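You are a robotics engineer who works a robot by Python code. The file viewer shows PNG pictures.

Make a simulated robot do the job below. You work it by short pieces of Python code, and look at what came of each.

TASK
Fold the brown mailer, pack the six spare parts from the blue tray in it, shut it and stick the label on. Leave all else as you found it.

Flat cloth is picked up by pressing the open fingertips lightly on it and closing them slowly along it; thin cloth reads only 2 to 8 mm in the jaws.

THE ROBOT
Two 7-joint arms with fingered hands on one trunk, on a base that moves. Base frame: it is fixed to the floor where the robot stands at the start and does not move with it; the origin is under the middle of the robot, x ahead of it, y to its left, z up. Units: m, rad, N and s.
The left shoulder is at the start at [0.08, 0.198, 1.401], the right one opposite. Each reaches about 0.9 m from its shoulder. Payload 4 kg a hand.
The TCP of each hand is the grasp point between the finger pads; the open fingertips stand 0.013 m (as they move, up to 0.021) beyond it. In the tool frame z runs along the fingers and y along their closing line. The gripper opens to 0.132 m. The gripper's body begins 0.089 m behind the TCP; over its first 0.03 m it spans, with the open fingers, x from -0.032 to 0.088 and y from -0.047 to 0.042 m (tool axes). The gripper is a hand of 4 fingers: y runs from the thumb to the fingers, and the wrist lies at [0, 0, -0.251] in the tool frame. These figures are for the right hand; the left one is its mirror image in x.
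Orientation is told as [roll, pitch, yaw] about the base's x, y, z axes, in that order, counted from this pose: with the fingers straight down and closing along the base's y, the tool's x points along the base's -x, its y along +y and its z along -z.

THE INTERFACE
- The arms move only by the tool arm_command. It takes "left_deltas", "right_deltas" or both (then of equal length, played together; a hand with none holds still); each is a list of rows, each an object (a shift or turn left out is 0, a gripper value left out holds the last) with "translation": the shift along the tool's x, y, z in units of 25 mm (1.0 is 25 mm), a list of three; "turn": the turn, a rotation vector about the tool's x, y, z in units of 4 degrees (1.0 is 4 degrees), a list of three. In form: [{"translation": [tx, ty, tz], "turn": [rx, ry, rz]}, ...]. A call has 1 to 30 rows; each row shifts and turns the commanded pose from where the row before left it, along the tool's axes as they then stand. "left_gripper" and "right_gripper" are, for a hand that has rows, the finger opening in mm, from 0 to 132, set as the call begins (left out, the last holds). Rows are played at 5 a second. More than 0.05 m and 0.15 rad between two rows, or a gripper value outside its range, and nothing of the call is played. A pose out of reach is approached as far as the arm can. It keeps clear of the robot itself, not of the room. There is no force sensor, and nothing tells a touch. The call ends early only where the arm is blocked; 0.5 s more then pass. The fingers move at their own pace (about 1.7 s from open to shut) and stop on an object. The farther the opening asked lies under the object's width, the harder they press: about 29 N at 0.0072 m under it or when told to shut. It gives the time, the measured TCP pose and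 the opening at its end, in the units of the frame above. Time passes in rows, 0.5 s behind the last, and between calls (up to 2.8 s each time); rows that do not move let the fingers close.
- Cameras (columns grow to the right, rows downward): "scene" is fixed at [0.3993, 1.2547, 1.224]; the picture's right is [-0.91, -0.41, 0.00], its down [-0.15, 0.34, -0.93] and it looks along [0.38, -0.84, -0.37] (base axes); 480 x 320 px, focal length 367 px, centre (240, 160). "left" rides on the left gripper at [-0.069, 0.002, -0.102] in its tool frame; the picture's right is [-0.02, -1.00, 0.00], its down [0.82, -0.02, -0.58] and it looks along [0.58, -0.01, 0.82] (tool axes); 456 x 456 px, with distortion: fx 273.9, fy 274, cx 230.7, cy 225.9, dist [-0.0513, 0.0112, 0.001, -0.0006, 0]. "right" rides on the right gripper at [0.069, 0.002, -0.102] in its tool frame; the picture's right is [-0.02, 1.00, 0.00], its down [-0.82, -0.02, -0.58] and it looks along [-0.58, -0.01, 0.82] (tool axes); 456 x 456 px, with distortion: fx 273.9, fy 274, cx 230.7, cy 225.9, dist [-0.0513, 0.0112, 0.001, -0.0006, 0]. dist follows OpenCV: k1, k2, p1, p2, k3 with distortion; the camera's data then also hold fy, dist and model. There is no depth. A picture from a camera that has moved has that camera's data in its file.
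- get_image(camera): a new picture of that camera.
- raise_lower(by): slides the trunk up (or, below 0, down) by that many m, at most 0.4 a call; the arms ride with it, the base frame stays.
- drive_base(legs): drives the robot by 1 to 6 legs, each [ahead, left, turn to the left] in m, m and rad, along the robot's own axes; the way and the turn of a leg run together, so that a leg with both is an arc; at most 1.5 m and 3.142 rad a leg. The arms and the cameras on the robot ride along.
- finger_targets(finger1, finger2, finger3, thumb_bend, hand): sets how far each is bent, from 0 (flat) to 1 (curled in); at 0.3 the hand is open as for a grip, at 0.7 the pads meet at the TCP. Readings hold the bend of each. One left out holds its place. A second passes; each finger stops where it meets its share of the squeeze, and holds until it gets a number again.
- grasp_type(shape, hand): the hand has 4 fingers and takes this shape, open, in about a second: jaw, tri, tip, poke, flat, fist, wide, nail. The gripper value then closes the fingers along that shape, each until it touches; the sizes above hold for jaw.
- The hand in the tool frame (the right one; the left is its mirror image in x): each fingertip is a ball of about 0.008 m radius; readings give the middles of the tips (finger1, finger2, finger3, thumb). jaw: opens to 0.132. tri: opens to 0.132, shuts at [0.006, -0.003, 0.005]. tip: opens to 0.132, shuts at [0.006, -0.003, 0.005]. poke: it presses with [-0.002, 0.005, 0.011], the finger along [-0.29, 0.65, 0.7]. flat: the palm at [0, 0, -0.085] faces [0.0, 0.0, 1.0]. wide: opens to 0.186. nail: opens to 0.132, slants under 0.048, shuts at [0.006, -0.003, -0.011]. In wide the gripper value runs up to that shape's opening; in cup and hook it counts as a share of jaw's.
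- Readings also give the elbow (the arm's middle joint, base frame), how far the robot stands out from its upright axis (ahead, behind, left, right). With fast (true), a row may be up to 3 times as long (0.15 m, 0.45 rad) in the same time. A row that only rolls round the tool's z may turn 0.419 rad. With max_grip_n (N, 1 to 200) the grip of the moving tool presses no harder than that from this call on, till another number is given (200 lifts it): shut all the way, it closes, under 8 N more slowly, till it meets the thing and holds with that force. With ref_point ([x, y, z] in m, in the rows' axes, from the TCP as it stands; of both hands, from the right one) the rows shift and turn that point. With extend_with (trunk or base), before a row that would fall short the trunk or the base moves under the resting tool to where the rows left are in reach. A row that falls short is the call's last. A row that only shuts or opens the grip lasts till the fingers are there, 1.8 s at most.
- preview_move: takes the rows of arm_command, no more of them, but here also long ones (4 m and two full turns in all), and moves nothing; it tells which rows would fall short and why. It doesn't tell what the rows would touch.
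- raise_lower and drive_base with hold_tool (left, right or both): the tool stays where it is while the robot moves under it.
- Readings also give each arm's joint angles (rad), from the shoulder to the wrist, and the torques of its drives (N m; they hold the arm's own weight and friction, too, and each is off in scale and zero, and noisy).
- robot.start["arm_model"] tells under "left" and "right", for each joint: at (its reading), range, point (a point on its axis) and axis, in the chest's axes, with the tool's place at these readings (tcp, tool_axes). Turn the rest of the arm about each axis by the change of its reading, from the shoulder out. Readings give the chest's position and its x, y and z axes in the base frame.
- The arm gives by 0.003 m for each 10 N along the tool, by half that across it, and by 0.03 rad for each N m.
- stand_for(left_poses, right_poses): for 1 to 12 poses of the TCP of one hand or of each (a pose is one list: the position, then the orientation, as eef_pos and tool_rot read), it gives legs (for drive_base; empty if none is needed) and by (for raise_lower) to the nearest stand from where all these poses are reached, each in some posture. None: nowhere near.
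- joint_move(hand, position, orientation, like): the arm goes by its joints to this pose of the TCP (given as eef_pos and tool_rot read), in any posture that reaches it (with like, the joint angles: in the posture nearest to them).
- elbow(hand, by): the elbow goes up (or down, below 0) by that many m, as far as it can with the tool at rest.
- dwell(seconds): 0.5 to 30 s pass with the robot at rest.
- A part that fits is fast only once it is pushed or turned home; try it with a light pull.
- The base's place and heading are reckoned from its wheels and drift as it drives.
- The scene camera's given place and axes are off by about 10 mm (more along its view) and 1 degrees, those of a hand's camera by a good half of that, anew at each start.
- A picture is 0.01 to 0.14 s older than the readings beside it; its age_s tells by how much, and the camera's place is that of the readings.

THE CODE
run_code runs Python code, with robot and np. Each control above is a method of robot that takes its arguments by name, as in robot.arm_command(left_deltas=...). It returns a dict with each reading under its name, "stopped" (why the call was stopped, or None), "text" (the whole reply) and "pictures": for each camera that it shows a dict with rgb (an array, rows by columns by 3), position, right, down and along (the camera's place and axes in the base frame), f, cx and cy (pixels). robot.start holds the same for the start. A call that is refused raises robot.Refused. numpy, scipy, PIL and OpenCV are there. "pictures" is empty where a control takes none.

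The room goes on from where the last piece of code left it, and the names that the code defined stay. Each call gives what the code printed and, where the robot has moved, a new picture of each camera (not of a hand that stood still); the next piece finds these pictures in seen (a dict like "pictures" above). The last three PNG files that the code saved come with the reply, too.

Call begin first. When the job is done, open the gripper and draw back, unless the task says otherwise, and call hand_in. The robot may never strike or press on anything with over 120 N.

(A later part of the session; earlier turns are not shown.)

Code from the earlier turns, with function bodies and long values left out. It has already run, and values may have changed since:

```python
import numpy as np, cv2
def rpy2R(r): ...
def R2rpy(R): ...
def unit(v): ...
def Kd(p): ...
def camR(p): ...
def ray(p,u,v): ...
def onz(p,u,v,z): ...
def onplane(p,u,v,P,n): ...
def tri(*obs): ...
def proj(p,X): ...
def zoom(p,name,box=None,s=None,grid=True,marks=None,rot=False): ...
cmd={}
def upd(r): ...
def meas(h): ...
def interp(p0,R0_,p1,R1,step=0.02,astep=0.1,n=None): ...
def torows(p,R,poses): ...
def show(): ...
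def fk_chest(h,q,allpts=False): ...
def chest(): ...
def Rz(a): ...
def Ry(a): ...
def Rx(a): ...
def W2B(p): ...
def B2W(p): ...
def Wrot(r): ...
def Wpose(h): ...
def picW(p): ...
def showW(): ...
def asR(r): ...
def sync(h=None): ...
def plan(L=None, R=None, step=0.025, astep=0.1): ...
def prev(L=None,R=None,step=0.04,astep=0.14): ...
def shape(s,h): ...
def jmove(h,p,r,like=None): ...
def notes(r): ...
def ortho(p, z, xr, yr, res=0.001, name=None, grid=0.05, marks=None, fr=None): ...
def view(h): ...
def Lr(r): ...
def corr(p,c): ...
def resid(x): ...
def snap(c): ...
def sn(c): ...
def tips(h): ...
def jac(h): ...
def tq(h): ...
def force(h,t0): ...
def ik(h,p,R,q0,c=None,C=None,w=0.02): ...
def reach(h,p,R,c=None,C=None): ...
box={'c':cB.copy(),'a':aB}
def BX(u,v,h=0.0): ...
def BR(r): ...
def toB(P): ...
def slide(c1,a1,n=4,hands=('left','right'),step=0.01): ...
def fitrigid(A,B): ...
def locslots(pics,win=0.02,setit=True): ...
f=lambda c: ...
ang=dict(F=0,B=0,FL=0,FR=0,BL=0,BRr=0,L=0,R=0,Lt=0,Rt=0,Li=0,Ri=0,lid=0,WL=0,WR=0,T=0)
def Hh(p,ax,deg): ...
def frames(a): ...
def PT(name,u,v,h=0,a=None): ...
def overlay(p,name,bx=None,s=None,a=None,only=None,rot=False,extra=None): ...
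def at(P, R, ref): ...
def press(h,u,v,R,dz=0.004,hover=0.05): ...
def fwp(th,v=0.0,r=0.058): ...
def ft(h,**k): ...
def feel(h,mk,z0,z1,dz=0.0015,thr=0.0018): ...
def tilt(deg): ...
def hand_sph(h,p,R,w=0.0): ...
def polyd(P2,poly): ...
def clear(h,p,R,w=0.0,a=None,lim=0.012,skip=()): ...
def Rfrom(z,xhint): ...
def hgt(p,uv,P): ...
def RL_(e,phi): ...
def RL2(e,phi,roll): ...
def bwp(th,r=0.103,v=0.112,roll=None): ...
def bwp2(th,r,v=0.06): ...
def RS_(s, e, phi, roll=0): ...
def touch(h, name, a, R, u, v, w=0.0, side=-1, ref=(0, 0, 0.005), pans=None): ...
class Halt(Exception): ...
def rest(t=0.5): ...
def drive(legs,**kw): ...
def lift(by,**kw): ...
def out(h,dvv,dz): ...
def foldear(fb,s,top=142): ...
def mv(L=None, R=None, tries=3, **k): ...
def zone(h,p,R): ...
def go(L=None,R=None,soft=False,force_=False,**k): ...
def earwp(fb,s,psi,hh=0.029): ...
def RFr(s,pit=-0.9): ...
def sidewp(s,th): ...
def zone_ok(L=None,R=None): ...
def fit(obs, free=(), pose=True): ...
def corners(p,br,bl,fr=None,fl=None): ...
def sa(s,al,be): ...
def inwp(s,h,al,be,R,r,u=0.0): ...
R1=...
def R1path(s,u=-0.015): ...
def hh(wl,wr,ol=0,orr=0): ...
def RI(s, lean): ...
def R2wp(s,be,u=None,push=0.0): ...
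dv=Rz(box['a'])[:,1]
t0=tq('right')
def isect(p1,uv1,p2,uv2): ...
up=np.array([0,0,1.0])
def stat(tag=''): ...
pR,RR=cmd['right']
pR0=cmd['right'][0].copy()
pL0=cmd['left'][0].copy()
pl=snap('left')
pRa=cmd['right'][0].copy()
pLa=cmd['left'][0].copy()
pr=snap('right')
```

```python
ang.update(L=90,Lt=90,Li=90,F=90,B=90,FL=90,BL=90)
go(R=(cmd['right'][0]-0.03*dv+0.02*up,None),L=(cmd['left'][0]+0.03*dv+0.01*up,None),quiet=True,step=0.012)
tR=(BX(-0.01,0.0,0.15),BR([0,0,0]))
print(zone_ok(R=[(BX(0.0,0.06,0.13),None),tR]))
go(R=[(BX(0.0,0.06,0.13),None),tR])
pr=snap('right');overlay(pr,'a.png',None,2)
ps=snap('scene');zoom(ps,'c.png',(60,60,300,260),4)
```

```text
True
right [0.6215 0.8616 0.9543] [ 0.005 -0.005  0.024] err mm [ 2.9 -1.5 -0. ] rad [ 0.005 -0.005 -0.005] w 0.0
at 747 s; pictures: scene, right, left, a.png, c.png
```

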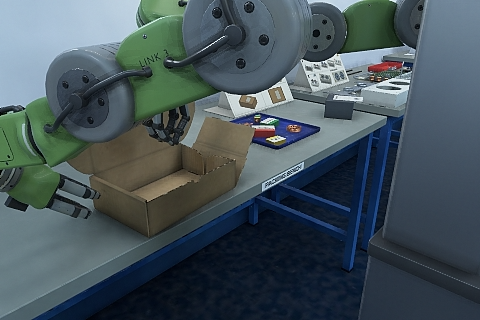

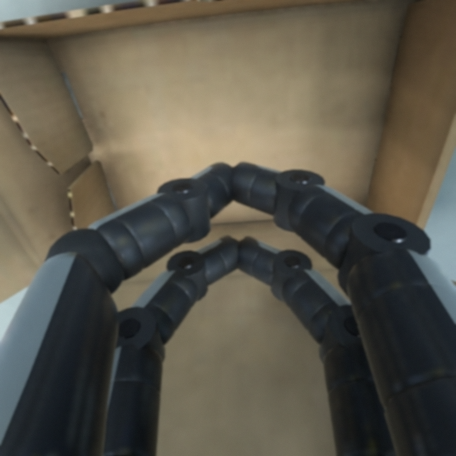

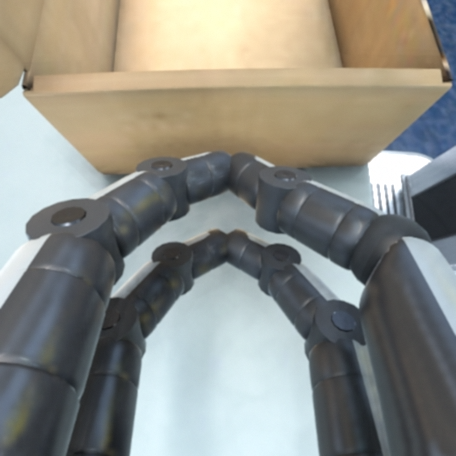

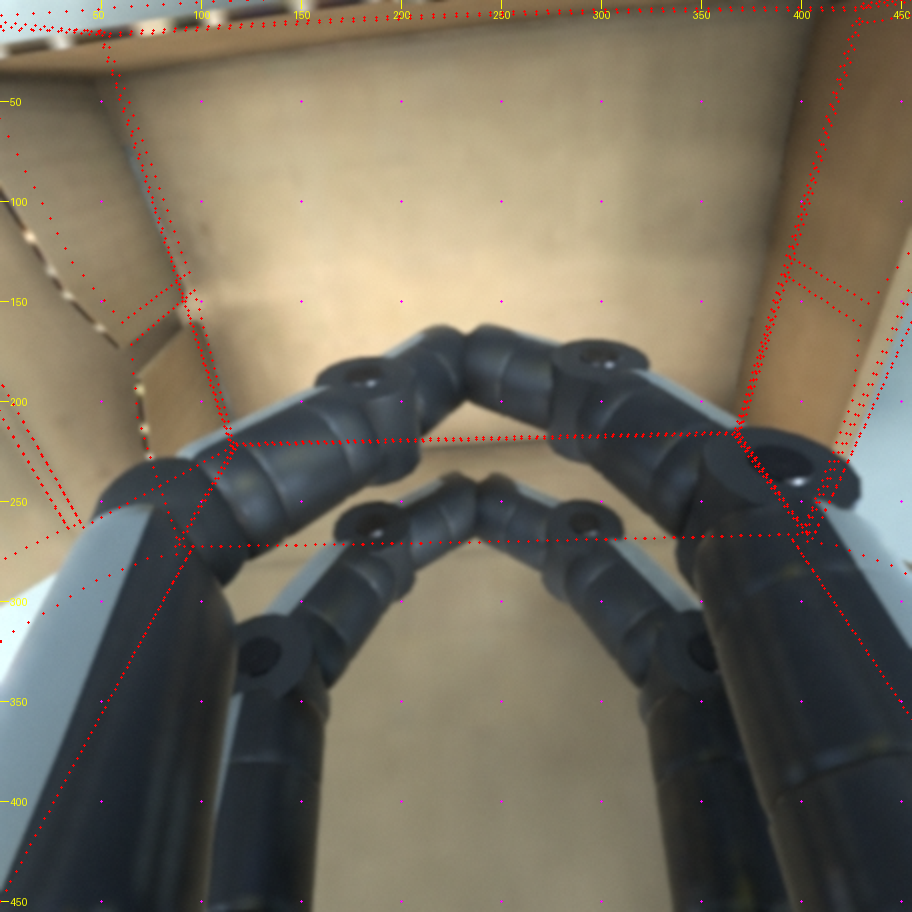

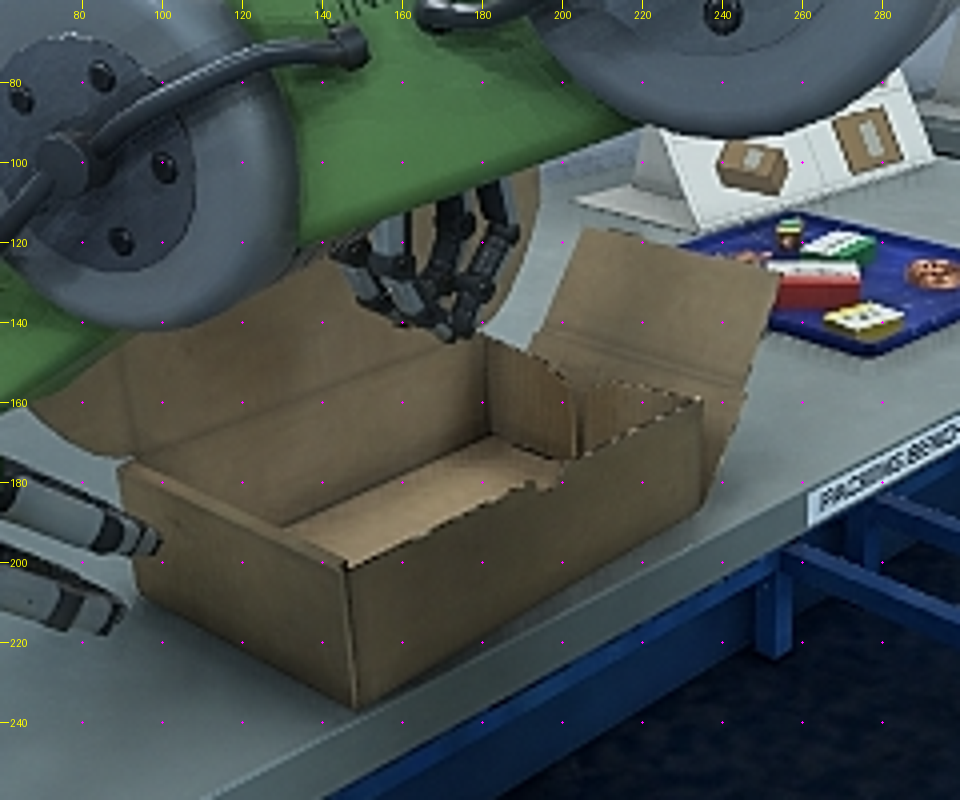

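```python
go(R=(BX(-0.035,0.0,0.16),BR([0,0,0])),rg=132);rest(1.0)
pr=snap('right');zoom(pr,'a.png',None,2)
pl=snap('left');zoom(pl,'b.png',None,2)
```

```text
right [0.5947 0.8594 0.9635] [ 0.001 -0.004  0.033] err mm [ 1.1 -2.9 -0.8] rad [ 0.001 -0.004  0.004] w 0.1249
at 749 s; pictures: scene, right, a.png, b.png
```

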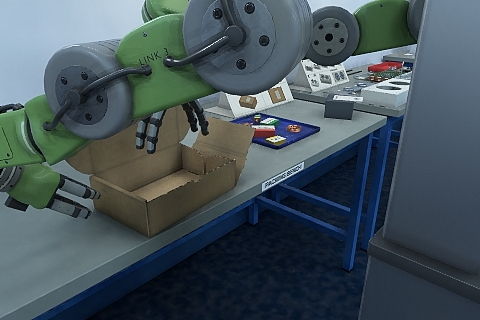

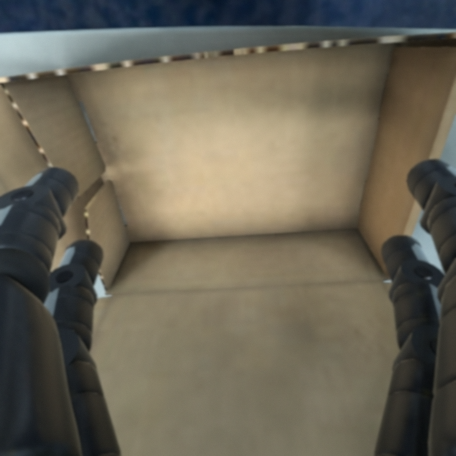

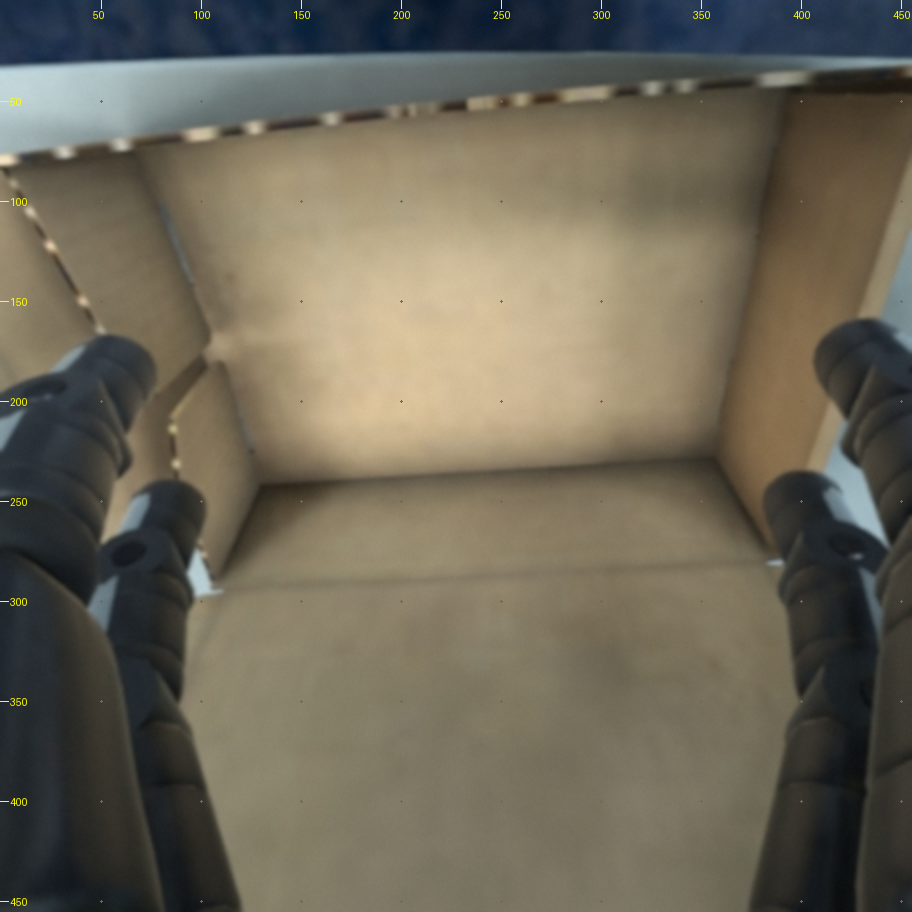

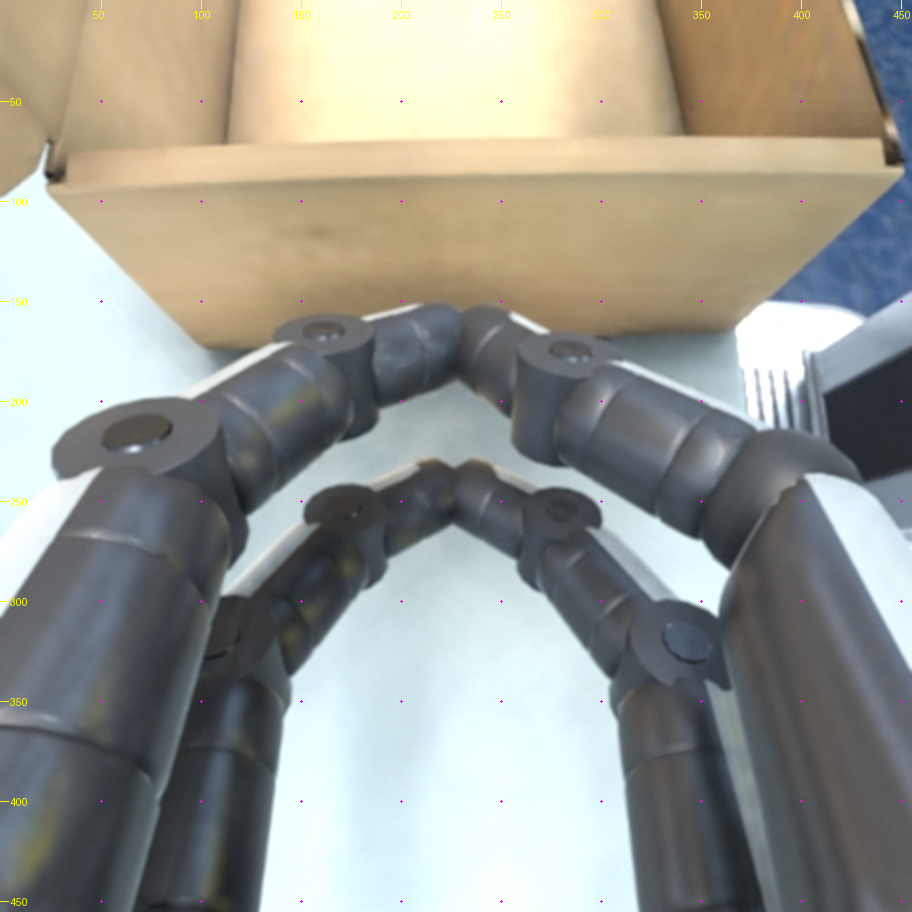

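```python
obs=[(pr,(129,241.5),'base',(0.091,-0.135)),(pr,(357,229),'base',(0.091,0.1325)),(pl,(367,164),'base',(-0.093,0.140)),(pl,(102,174),'base',(0.093,0.140)),(pl,(451,85),'L',(-0.093,0.219)),(pl,(23,93),'L',(0.093,0.219)),(pr,(105,286+3),'B',(0.171,-0.136)),(pr,(2,82),'F',(-0.171,-0.136))]
fit(obs,free=('L','B','F'))
overlay(pr,'a.png',None,2);overlay(pl,'b.png',None,2,only=['L','Lt','F','B','base'])
ps=snap('scene');overlay(ps,'c.png',(60,60,300,260),4)
showW()
```

```text
box [0.6316 0.8602] 0.087 {'L': np.float64(88.1), 'B': np.float64(92.3), 'F': np.float64(89.1)} res [ 1.8 -0.5  1.5 -1.7 -2.9  0.2  0.9 -1.7 -1.5  0.5  1.8  0.3 -0.5  0.2
  0.3 -0.1]
left [0.6249 1.0536 0.87  ] [-0.002 -0.868 -1.539] w 0.0003 q [0.452, -0.176, 1.178, 0.332, 1.522, -2.145, 0.279]
right [0.5963 0.8592 0.9645] [-0.001  0.     0.03 ] w 0.1321 q [-0.501, -0.447, 1.58, 0.684, 0.831, -2.285, -0.264]
base [0.166 0.864] 0.012 chest z 1.367 t 748.8
at 749 s; pictures: a.png, b.png, c.png
```

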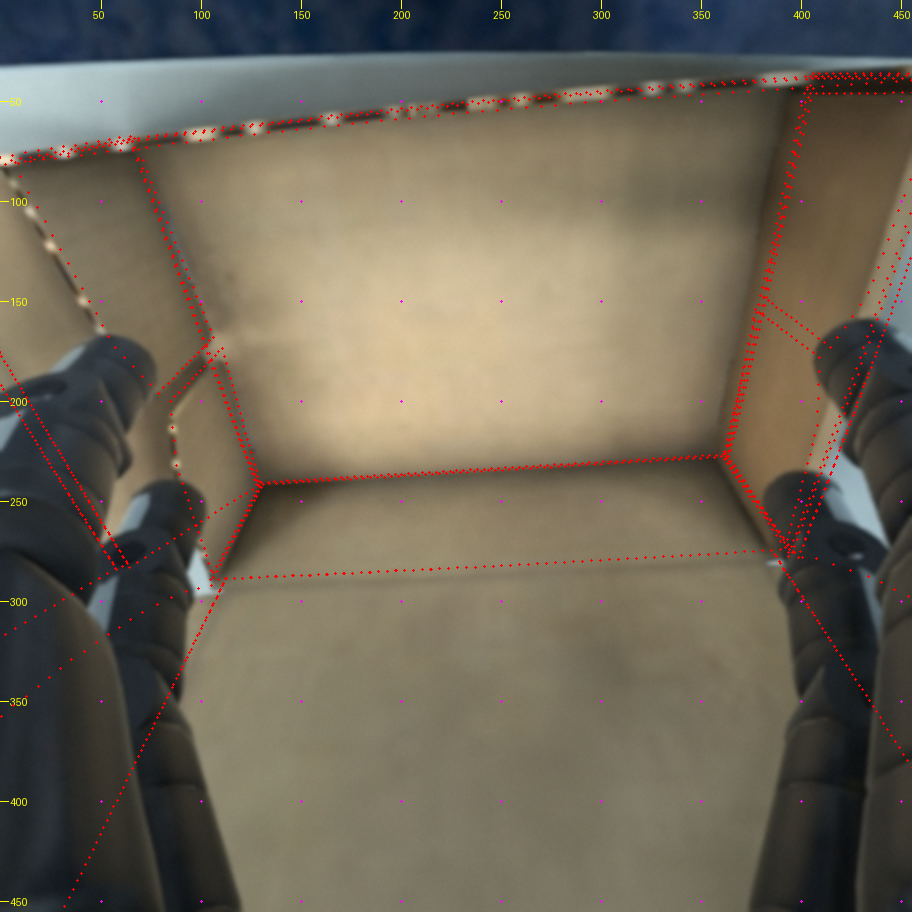

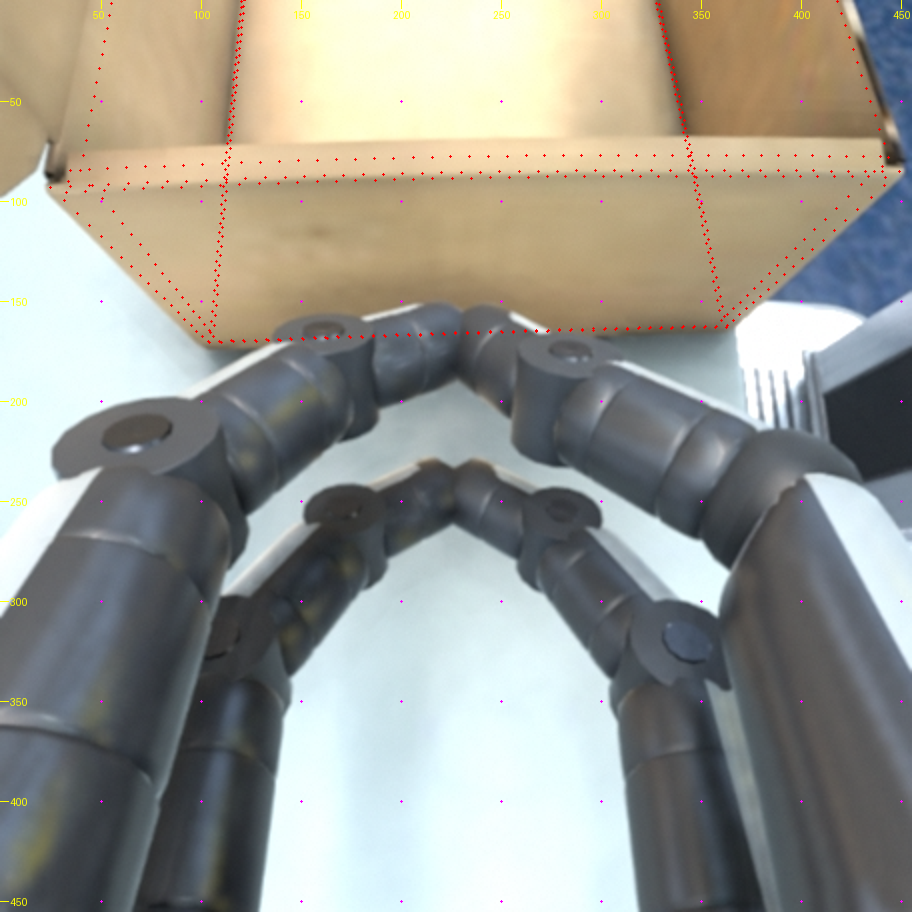

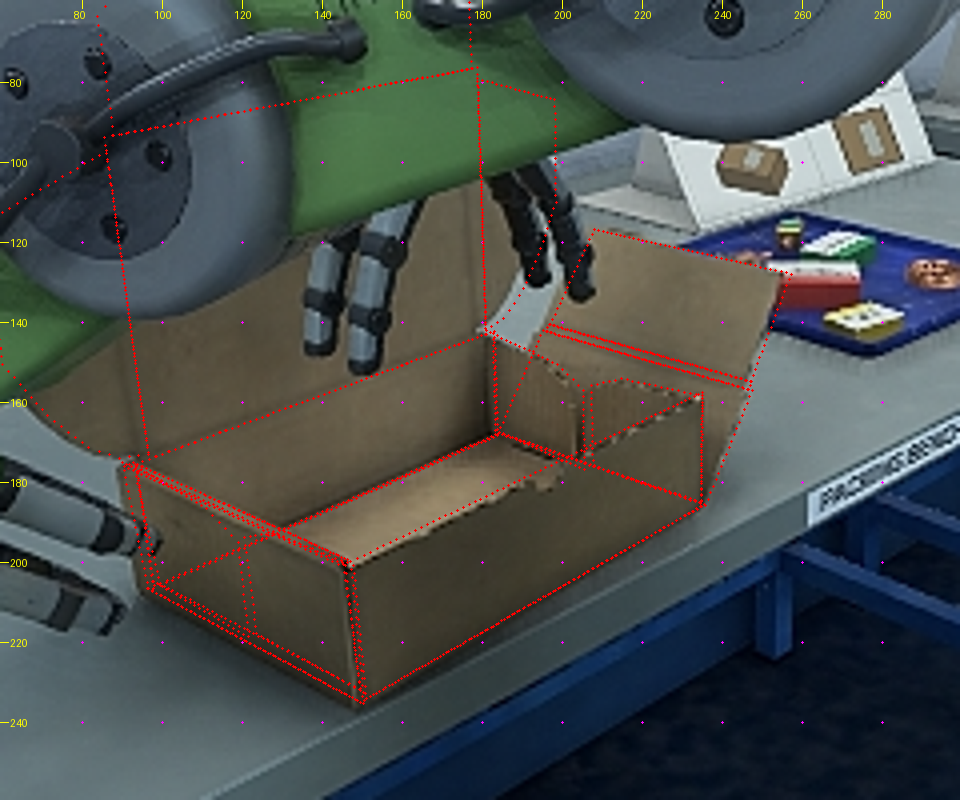

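```python
ang.update(L=89.5,B=88,F=89,R=52,lid=0)
dv=Rz(box['a'])[:,1];du=Rz(box['a'])[:,0]
P1=R1path(-1)
hold=(BX(-0.012,0.04,0.008),BR(Lr([0,0,0])))
for (al,be,e,ph,r_),w in zip(R1,P1):
    q,er=reach('right',*w)[:2]
    print(al,be,toB(w[0]).round(3),np.round(q,2),round(er,4),np.round(zone('right',*w),2),clear('right',*w,a=sa(-1,al,be)),hh(hold,w,0.132,0))
q,er=reach('left',*hold)[:2];print(np.round(q,2),er,zone('left',*hold),clear('left',*hold,0.132,a=sa(-1,91,90)))
for be in (93,110,130,150,165,178):
    w=R2wp(-1,be,u=0.054 if be==93 else None);q,er=reach('left',*w)[:2];print(be,toB(w[0]).round(3),np.round(q,2),round(er,4),np.round(zone('left',*w),2),clear('left',*w,a=sa(-1,91,be)),hh(w,P1[-1]))
stopw=touch('right','R',sa(-1,91,180),RS_(-1,40,0),0,-(0.139+0.054));print(toB(stopw[0]),reach('right',*stopw)[:2],zone('right',*stopw))
```

```text
42 0 [-0.016 -0.258  0.069] [ 0.7   0.27  0.54  0.37  1.89 -2.38  0.31] 0.0001 [0.46 0.7 ] {'Ri': ('fing0', 0)} (207, 'fing1', 'tip')
52 0 [-0.016 -0.244  0.088] [ 0.67  0.14  0.88  0.13  1.85 -2.32  0.26] 0.0 [0.45 0.67] {'Ri': ('tip', 0)} (199, 'fing1', 'tip')
65 10 [-0.016 -0.211  0.117] [ 0.6   0.02  1.07  0.13  1.91 -2.38  0.36] 0.0002 [0.44 0.6 ] {'Ri': ('tip', 0)} (179, 'fing1', 'tip')
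78 20 [-0.015 -0.168  0.133] [ 0.49 -0.09  1.21  0.18  1.91 -2.39  0.43] 0.0001 [0.43 0.49] {'Ri': ('tip', 0)} (144, 'body', 'tip')
88 30 [-0.015 -0.131  0.133] [ 0.38 -0.14  1.21  0.29  1.88 -2.38  0.48] 0.0 [0.43 0.38] {'Ri': ('tip', 0)} (106, 'body', 'tip')
91 45 [-0.015 -0.114  0.13 ] [ 0.33 -0.23  1.4   0.16  1.71 -2.22  0.37] 0.0001 [0.42 0.33] {'Ri': ('tip', 0)} (89, 'body', 'tip')
91 60 [-0.015 -0.107  0.123] [ 0.29 -0.28  1.42  0.25  1.63 -2.17  0.39] 0.0 [0.41 0.29] {'Ri': ('tip', 0)} (80, 'body', 'tip')
91 75 [-0.015 -0.101  0.116] [ 0.26 -0.32  1.42  0.3   1.57 -2.13  0.39] 0.0 [0.41 0.26] {'Ri': ('tip', 0)} (75, 'body', 'tip')
91 90 [-0.015 -0.097  0.108] [ 0.23 -0.34  1.42  0.35  1.51 -2.09  0.4 ] 0.0 [0.4  0.23] {'Ri': ('tip', 0)} (70, 'body', 'tip')
[-0.41 -0.22  0.93  0.86  0.62 -1.91 -0.46] 8.839860240478265e-05 (np.float64(0.40675185439516953), np.float64(-0.4155798077464717)) {'table': ('tip', -3), 'base': ('tip', -5), 'Li': ('tip', 11)}
93 [ 0.054 -0.077  0.095] [-0.27 -0.04  0.91  0.75  1.14 -1.67 -0.76] 0.0001 [ 0.45 -0.27] {'lid': ('back', -10), 'T': ('wrist', -2), 'Ri': ('fing0', 0)} (11, 'fing1', 'fing1')
110 [ 0.042 -0.076  0.076] [-0.26 -0.08  0.89  0.77  1.15 -1.62 -0.82] 0.0002 [ 0.44 -0.27] {'lid': ('back', 0), 'T': ('wrist', 8), 'Ri': ('tip', 0)} (4, 'fing1', 'fing1')
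130 [ 0.027 -0.082  0.056] [-0.28 -0.11  0.85  0.78  1.15 -1.55 -0.88] 0.0 [ 0.42 -0.28] {'Ri': ('tip', 0)} (1, 'fing2', 'fing0')
150 [ 0.012 -0.093  0.041] [-0.3  -0.14  0.82  0.78  1.18 -1.47 -0.95] 0.0 [ 0.41 -0.3 ] {'Ri': ('tip', 0)} (-2, 'fing1', 'tip')
165 [ 0.012 -0.104  0.032] [-0.3  -0.1   0.77  0.75  1.22 -1.41 -1.02] 0.0 [ 0.41 -0.3 ] {'BRr': ('fing1', 10), 'FR': ('fing1', 8), 'Ri': ('tip', 0)} (-5, 'fing2', 'tip')
178 [ 0.012 -0.113  0.027] [-0.3  -0.07  0.72  0.72  1.27 -1.36 -1.09] 0.0001 [ 0.41 -0.31] {'table': ('fing1', 8), 'base': ('fing1', 6), 'BRr': ('fing1', 1), 'FR': ('fing1', 0), 'R': ('fing1', 7), 'Ri': ('fing1', 0)} (-4, 'fing2', 'tip')
[ 1.28436077e-17 -1.62012494e-01  5.67569916e-02] (array([ 0.36853408,  0.01985404,  1.11808278,  0.08301483,  1.45163219,
       -2.04254277,  0.13028834]), np.float64(1.6374683433712502e-05)) (np.float64(0.44513757306925733), np.float64(0.36843412988696433))
at 749 s; pictures: none, as the robot has not moved
```

```python
def chk(L=None,R=None,w={'left':0,'right':0},a=None,lim=0.012):
    o=plan(L,R,0.015,0.08);worst={}
    n=len(list(o.values())[0])
    for i in range(n):
        for h in o:
            for k,v_ in clear(h,*o[h][i],w[h],a=a,lim=lim).items():
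                if (h,k) not in worst or v_[1]<worst[(h,k)][1]: worst[(h,k)]=(v_[0],v_[1],i)
        wl=o['left'][i] if 'left' in o else cmd['left'];wr=o['right'][i] if 'right' in o else cmd['right']
        d=hh(wl,wr,w['left'],w['right'])
        if 'hh' not in worst or d[0]<worst['hh'][0]: worst['hh']=d+(i,)
    print('n',n,worst)
P1=R1path(-1,u=-0.03)
app=(P1[0][0]-0.025*dv,P1[0][1])
pathR=[(BX(-0.04,-0.15,0.2),BR([0,0,0])),(BX(-0.04,-0.27,0.2),RS_(-1,45,-10)),(app[0]+[0,0,0.05]-0.015*dv,app[1]),app]
chk(R=pathR,w={'left':0,'right':0.05})
print(prev(R=pathR),zone_ok(R=pathR))
```

```text
n 45 {'hh': (161, 'tip', 'fing0', 0)}
every row is in reach
True True
at 749 s; pictures: scene
```

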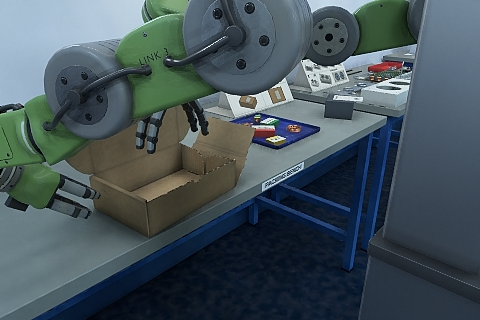

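```python
go(R=pathR,rg=0,step=0.03,astep=0.12)
pathL=[(cmd['left'][0]+[0,0,0.1],None),(BX(-0.025,0.12,0.17),BR(Lr([0,0,0]))),(BX(-0.02,0.035,0.14),None)]
chk(L=pathL,w={'left':0.132,'right':0});print(prev(L=pathL),zone_ok(L=pathL))
```

```text
right [0.6262 0.573  0.8718] [-0.01   1.193 -1.74 ] err mm [ 1.  -2.2 -1. ] rad [ 0.007  0.003 -0.003] w 0.0
n 36 {('left', 'WL'): ('tip', 6, 1), 'hh': (222, 'tip', 'tip', 35)}
every row is in reach
True True
at 755 s; pictures: scene, right
```

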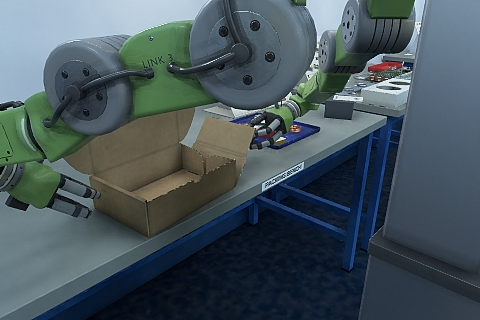

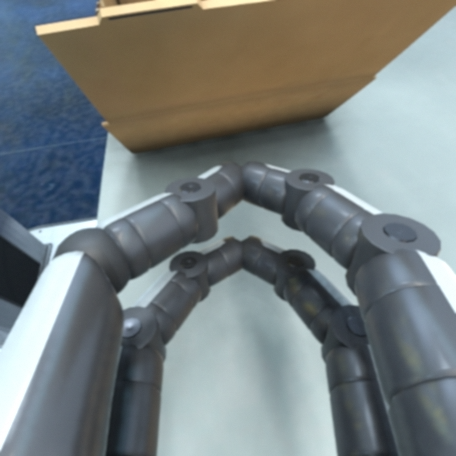

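```python
go(L=pathL[:2],step=0.03,astep=0.12)
go(L=pathL[2],lg=132);rest(1.0)
press('left',-0.02,0.035,BR(Lr([0,0,0])),dz=0.005,hover=0.06)
pl=snap('left');overlay(pl,'b.png',None,2)
pr=snap('right');overlay(pr,'a.png',None,2,only=['R','Ri','base'])
```

```text
left [0.599  0.9766 0.9739] [-0.008  0.    -3.052] err mm [ 2.7 -1.  -0.4] rad [0.008 0.001 0.002] w 0.0003
left [0.6126 0.8924 0.9439] [-1.00e-02 -2.00e-03 -3.05e+00] err mm [ 4.  -0.9 -0.4] rad [0.01  0.003 0.004] w 0.1322
left [0.6109 0.894  0.8149] [-2.000e-03  5.000e-03 -3.049e+00] err mm [2.3 0.7 3.6] rad [ 0.002 -0.005  0.005] w 0.1322
force [ 3.5  0.2 -8.9]
at 765 s; pictures: scene, left, b.png, a.png
```

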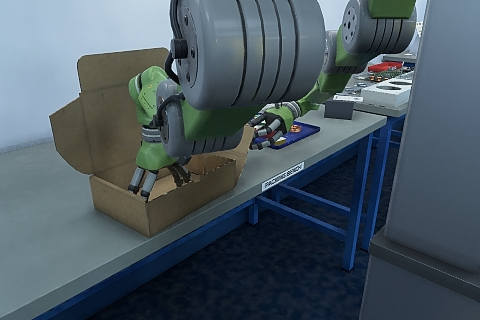

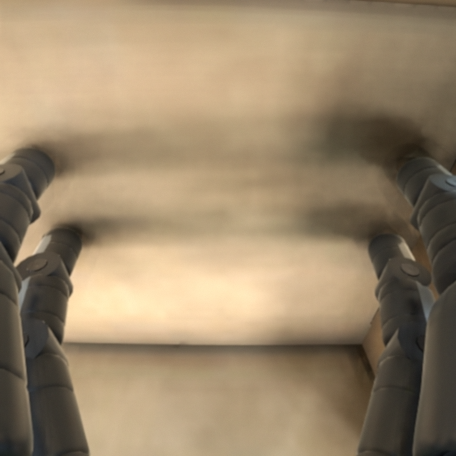

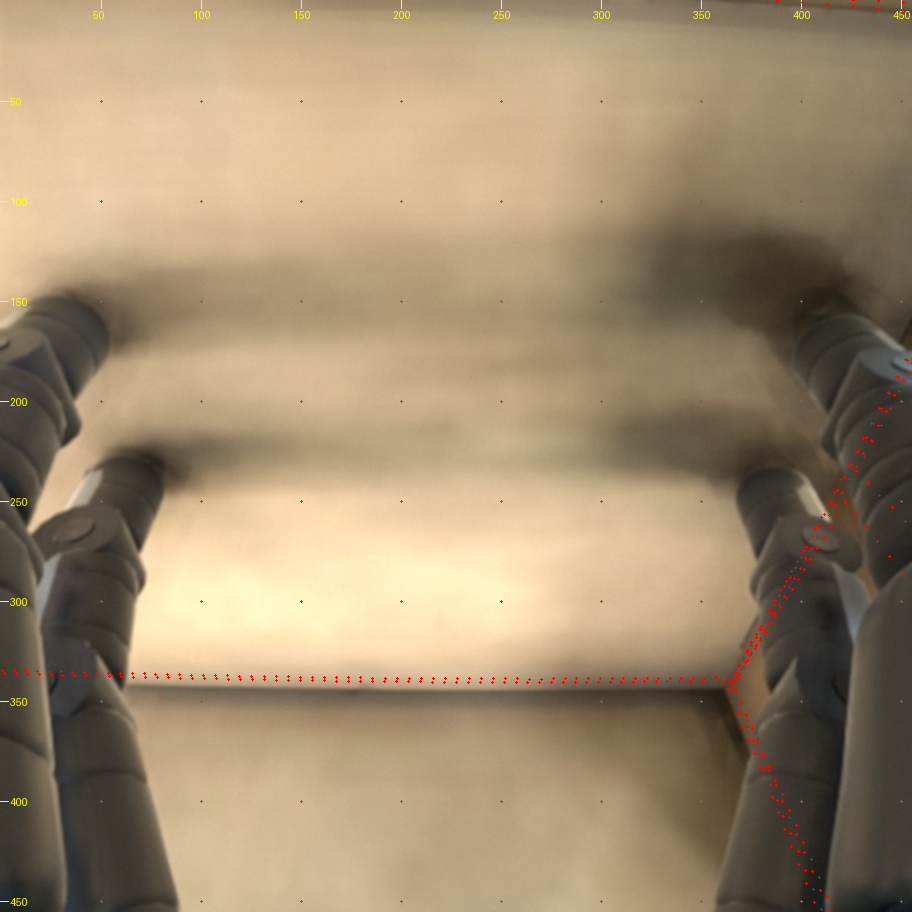

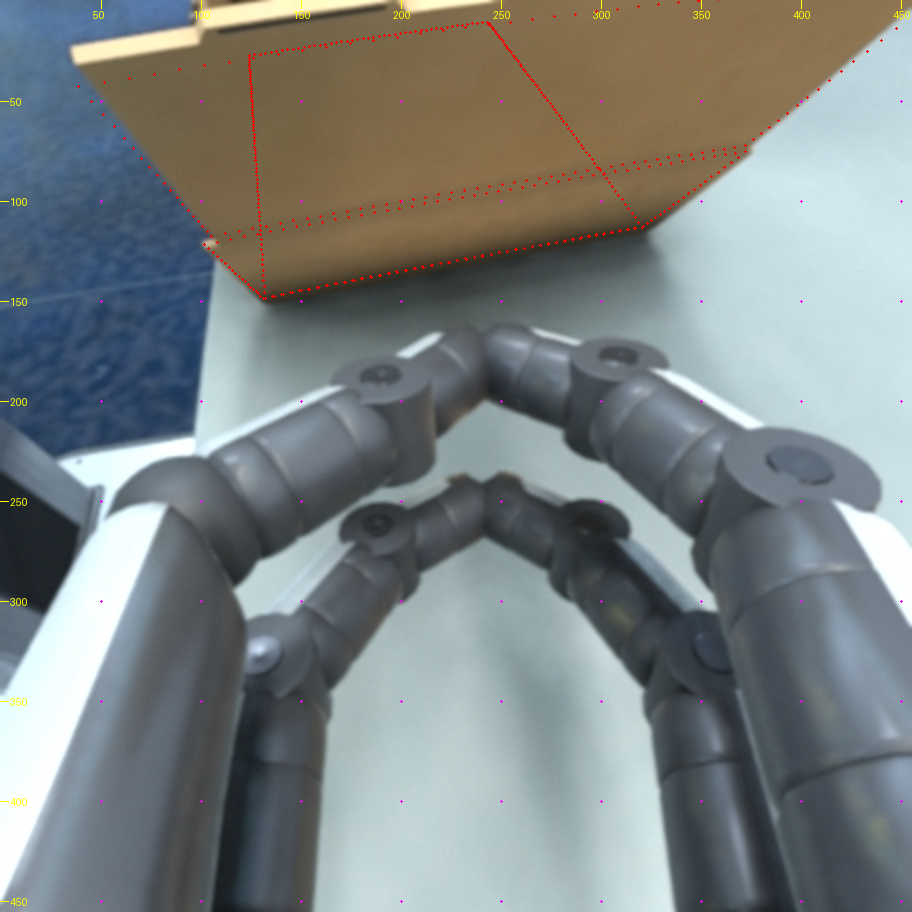

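```python
go(L=(cmd['left'][0]-0.004*up,None),step=0.004)
tR0=tq('right')
for i,w in enumerate(P1[:7]):
    go(R=w,quiet=True,step=0.012,astep=0.08)
    print(R1[i][:2],((Wpose('right')[0]-cmd['right'][0])@Rz(box['a'])*1000).round(1),'L',((Wpose('left')[0]-cmd['left'][0])@Rz(box['a'])*1000).round(1))
ps=snap('scene');overlay(ps,'c.png',(60,60,300,260),4,a=sa(-1,91,60),only=['R','Ri','base','F'])
```

```text
left [0.6113 0.8949 0.8149] [ 2.000e-03  5.000e-03 -3.054e+00] err mm [2.7 1.6 7.6] rad [-0.002 -0.005  0.   ] w 0.131
(42, 0) [ 2.3 -2.3 -0.9] L [2.9 1.9 7.9]
(52, 0) [ 3.  -2.4 -0.3] L [2.9 2.5 7.9]
(65, 10) [ 2.6 -4.   1.4] L [3.4 0.8 7.9]
(78, 20) [ 1.3 -3.9  1.6] L [3.3 0.9 7.8]
(88, 30) [ 1.6 -3.3  0.7] L [3.5 0.6 7.8]
(91, 45) [ 1.4 -6.2  0.2] L [3.6 0.5 7.9]
(91, 60) [ 2.4 -4.4  2.2] L [3.5 0.7 7.8]
at 775 s; pictures: scene, right, c.png
```

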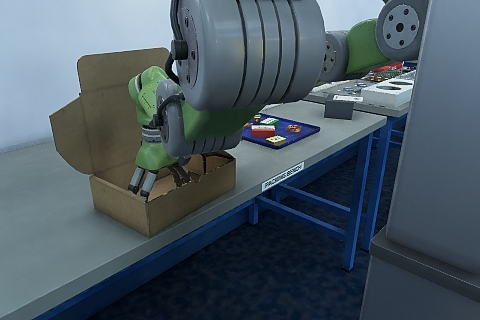

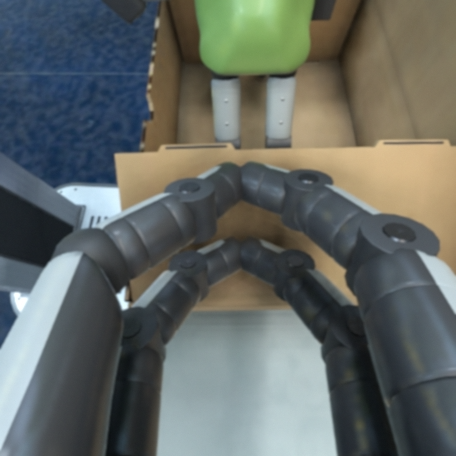

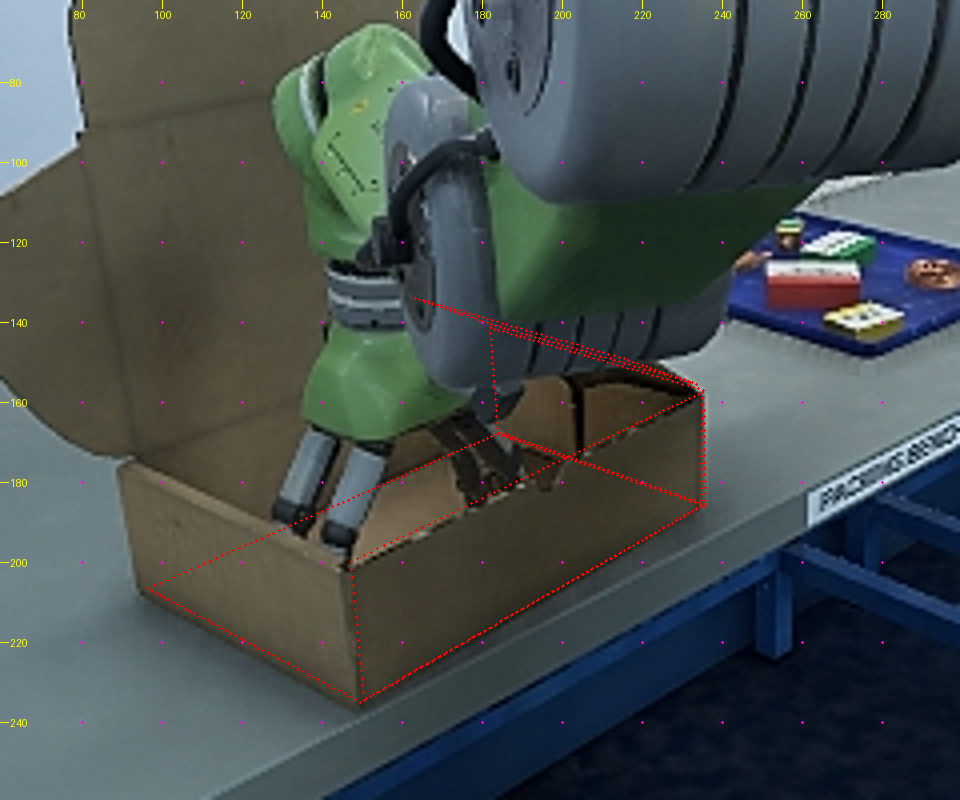

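```python
for i,w in enumerate(P1[7:]):
    go(R=(w[0]+0.003*dv,w[1]),quiet=True,step=0.008,astep=0.08)
    print(((Wpose('right')[0]-cmd['right'][0])@Rz(box['a'])*1000).round(1),'L',((Wpose('left')[0]-cmd['left'][0])@Rz(box['a'])*1000).round(1))
pr=snap('right');overlay(pr,'a.png',None,2,a=sa(-1,90,90),only=['R','Ri','base','F','B'])
print(toB(tips('right')).round(4))
tk=R2wp(-1,93,u=0.040)
pathL=[(BX(-0.02,0.035,0.12),None),(tk[0]+0.05*dv+0.04*up-0.01*du,tk[1]),(tk[0]+0.02*up,tk[1])]
chk(L=pathL,w={'left':0,'right':0},a=sa(-1,90,88));print(prev(L=pathL),zone_ok(L=pathL))
```

```text
[ 2.4 -3.7  0.3] L [3.5 0.6 7.8]
[ 2.7 -3.4  2.3] L [3.5 0.6 7.6]
[[-0.0241 -0.0818  0.1205]
 [-0.0223 -0.1064  0.094 ]
 [-0.0322 -0.106   0.093 ]
 [-0.0324 -0.0815  0.1214]]
n 21 {('left', 'table'): ('tip', 6, 0), ('left', 'base'): ('tip', 5, 0), 'hh': (9, 'fing1', 'fing1', 20), ('left', 'lid'): ('back', 4, 20)}
every row is in reach
True True
at 776 s; pictures: scene, right, a.png
```

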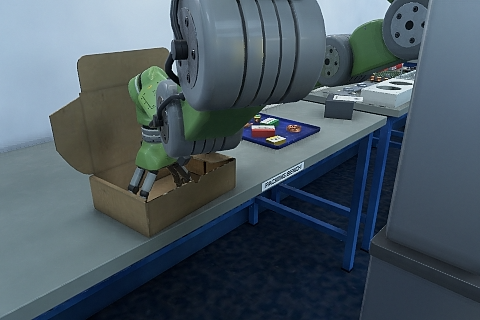

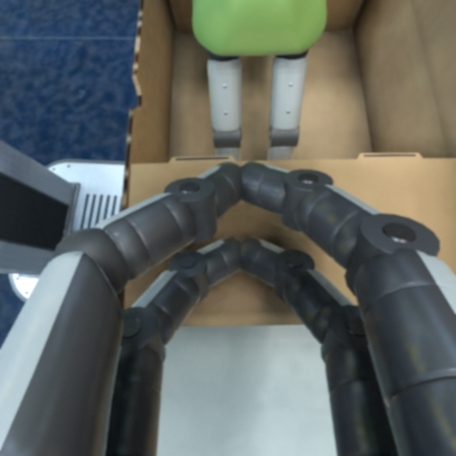

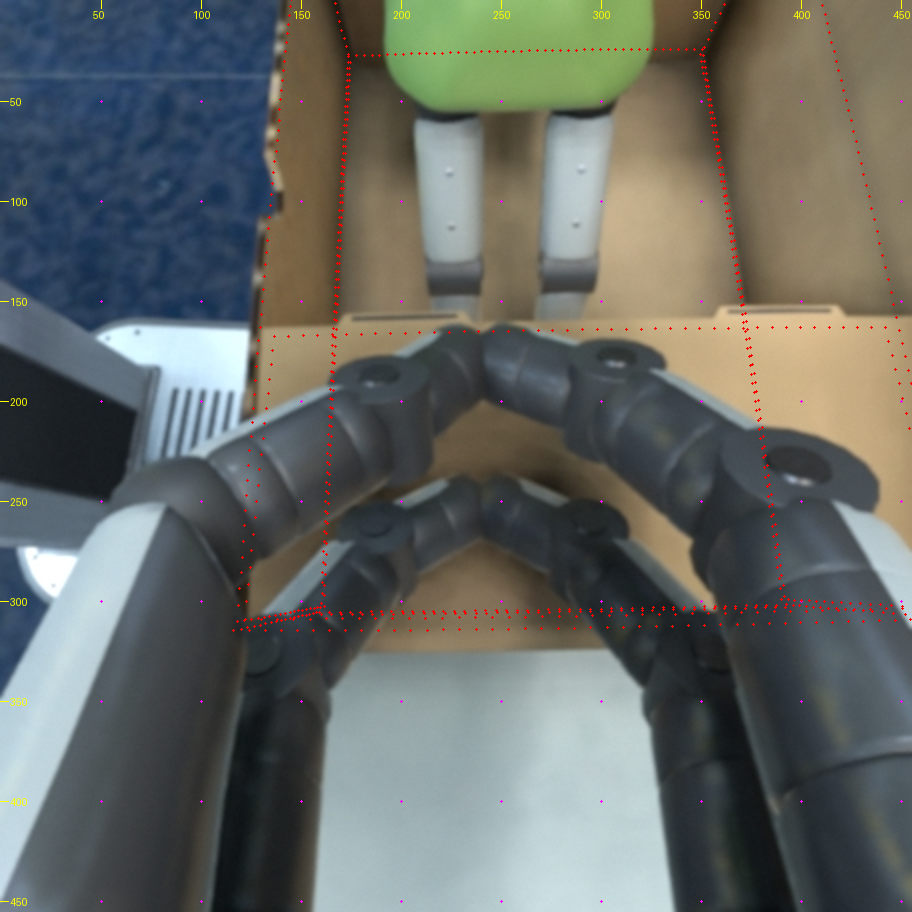

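```python
go(L=(BX(-0.02,0.035,0.03),None),step=0.008,quiet=True)
go(L=(BX(-0.02,0.035,0.032),None),lg=0,quiet=True);rest(1.0)
go(L=pathL,step=0.02)
pl=snap('left');overlay(pl,'b.png',None,2,a=sa(-1,90,88),only=['R','Ri','base','F','B'])
pr=snap('right');overlay(pr,'a.png',None,2,a=sa(-1,90,88),only=['R','Ri','base','F','B'])
```

```text
left [0.6771 0.7895 0.9169] [ 6.650e-01  2.000e-03 -3.051e+00] err mm [-1.   2.9 -2.7] rad [ 0.003 -0.002  0.003] w 0.0001
at 783 s; pictures: scene, left, b.png, a.png
```

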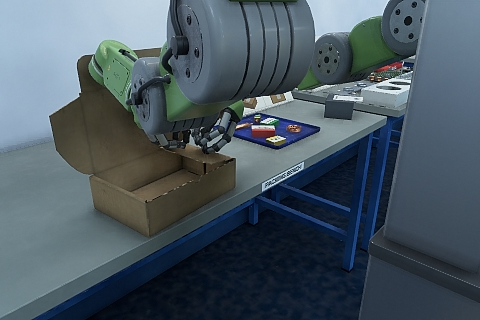

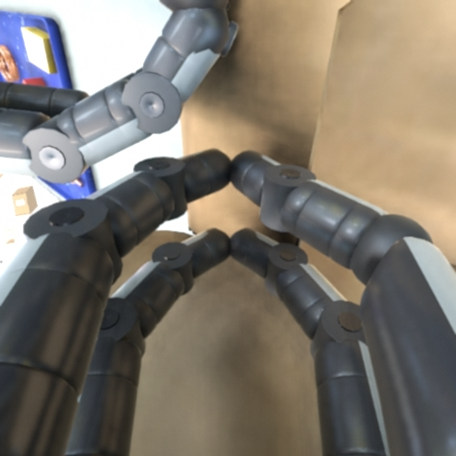

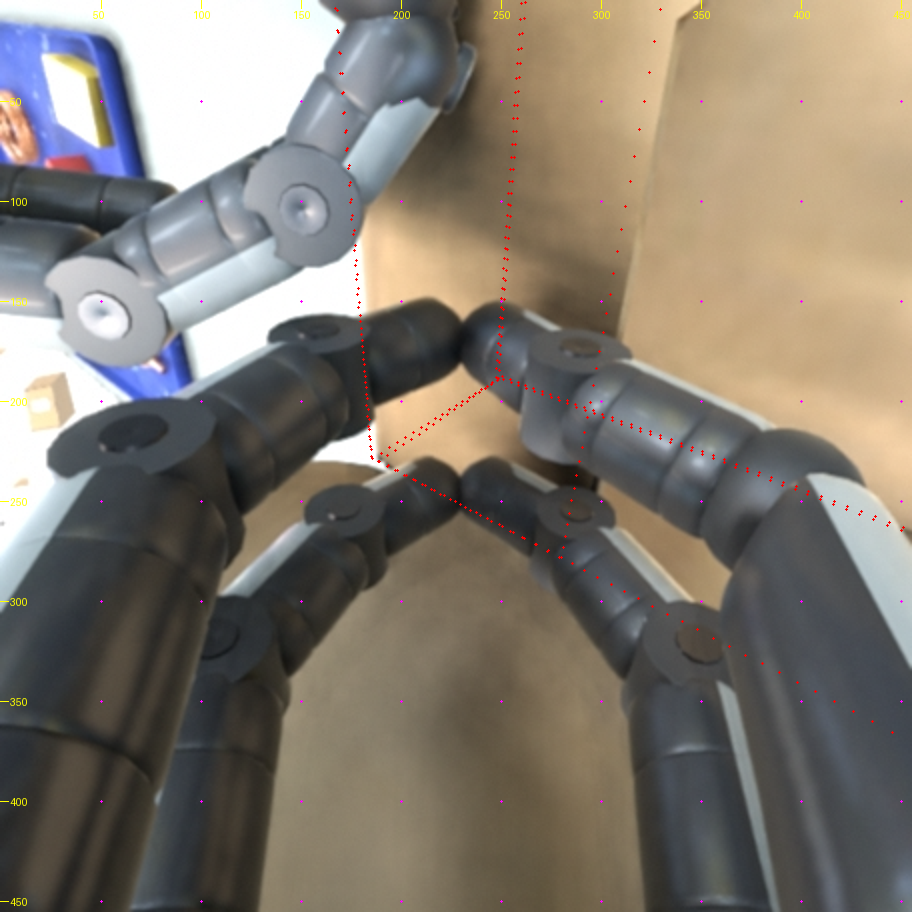

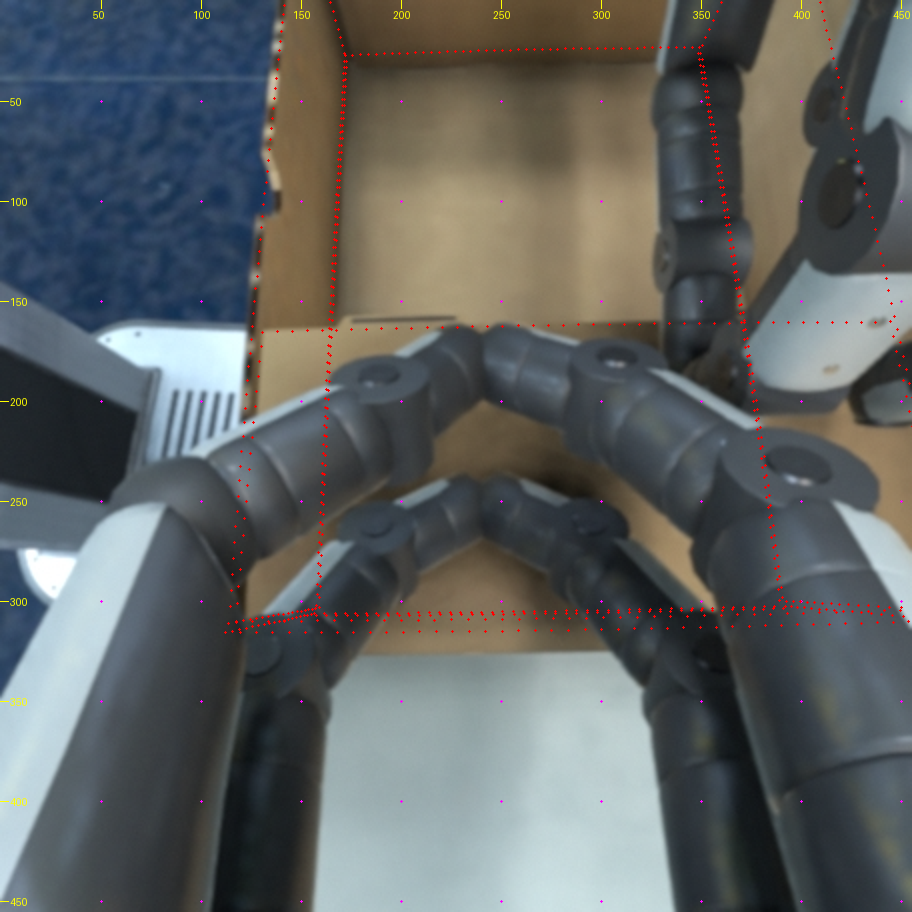

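```python
rest();tL0=tq('left')
go(L=tk,step=0.007)
print('F',(force('left',tL0)@Rz(box['a'])).round(1))
stopw=touch('right','R',sa(-1,91,180),RS_(-1,40,0),0,-(0.139+0.054))
pathR=[(cmd['right'][0]+0.012*up-0.005*dv,None),(BX(-0.025,-0.185,0.12),stopw[1]),(stopw[0]-0.02*dv,None),(stopw[0]-0.004*dv,None)]
chk(R=pathR,a=sa(-1,90,92))
go(R=pathR,step=0.015)
print('F',(force('left',tL0)@Rz(box['a'])).round(1))
pl=snap('left');overlay(pl,'b.png',None,2,a=sa(-1,90,93),only=['R','Ri','base','F','B'])
pr=snap('right');overlay(pr,'a.png',None,2,a=sa(-1,90,93),only=['R','Ri','base','F','B'])
```

```text
left [0.6795 0.7861 0.9001] [ 0.665  0.004 -3.051] err mm [ 1.4 -0.5  0.5] rad [ 0.003 -0.004  0.003] w 0.0001
F [-1.2  0.1 -0.3]
n 14 {'hh': (15, 'fing1', 'fing1', 0), ('right', 'Ri'): ('tip', 11, 2), ('right', 'Rt'): ('tip', 8, 13), ('right', 'R'): ('tip', 3, 13), ('right', 'BRr'): ('tip', 11, 13), ('right', 'FR'): ('tip', 11, 13)}
right [0.6469 0.6925 0.8606] [ 0.     0.873 -1.487] err mm [ 0.9 -2.3 -0.5] rad [ 0.     0.    -0.003] w 0.0
F [ 1.6 -1.5 -2. ]
at 788 s; pictures: scene, right, left, b.png, a.png
```

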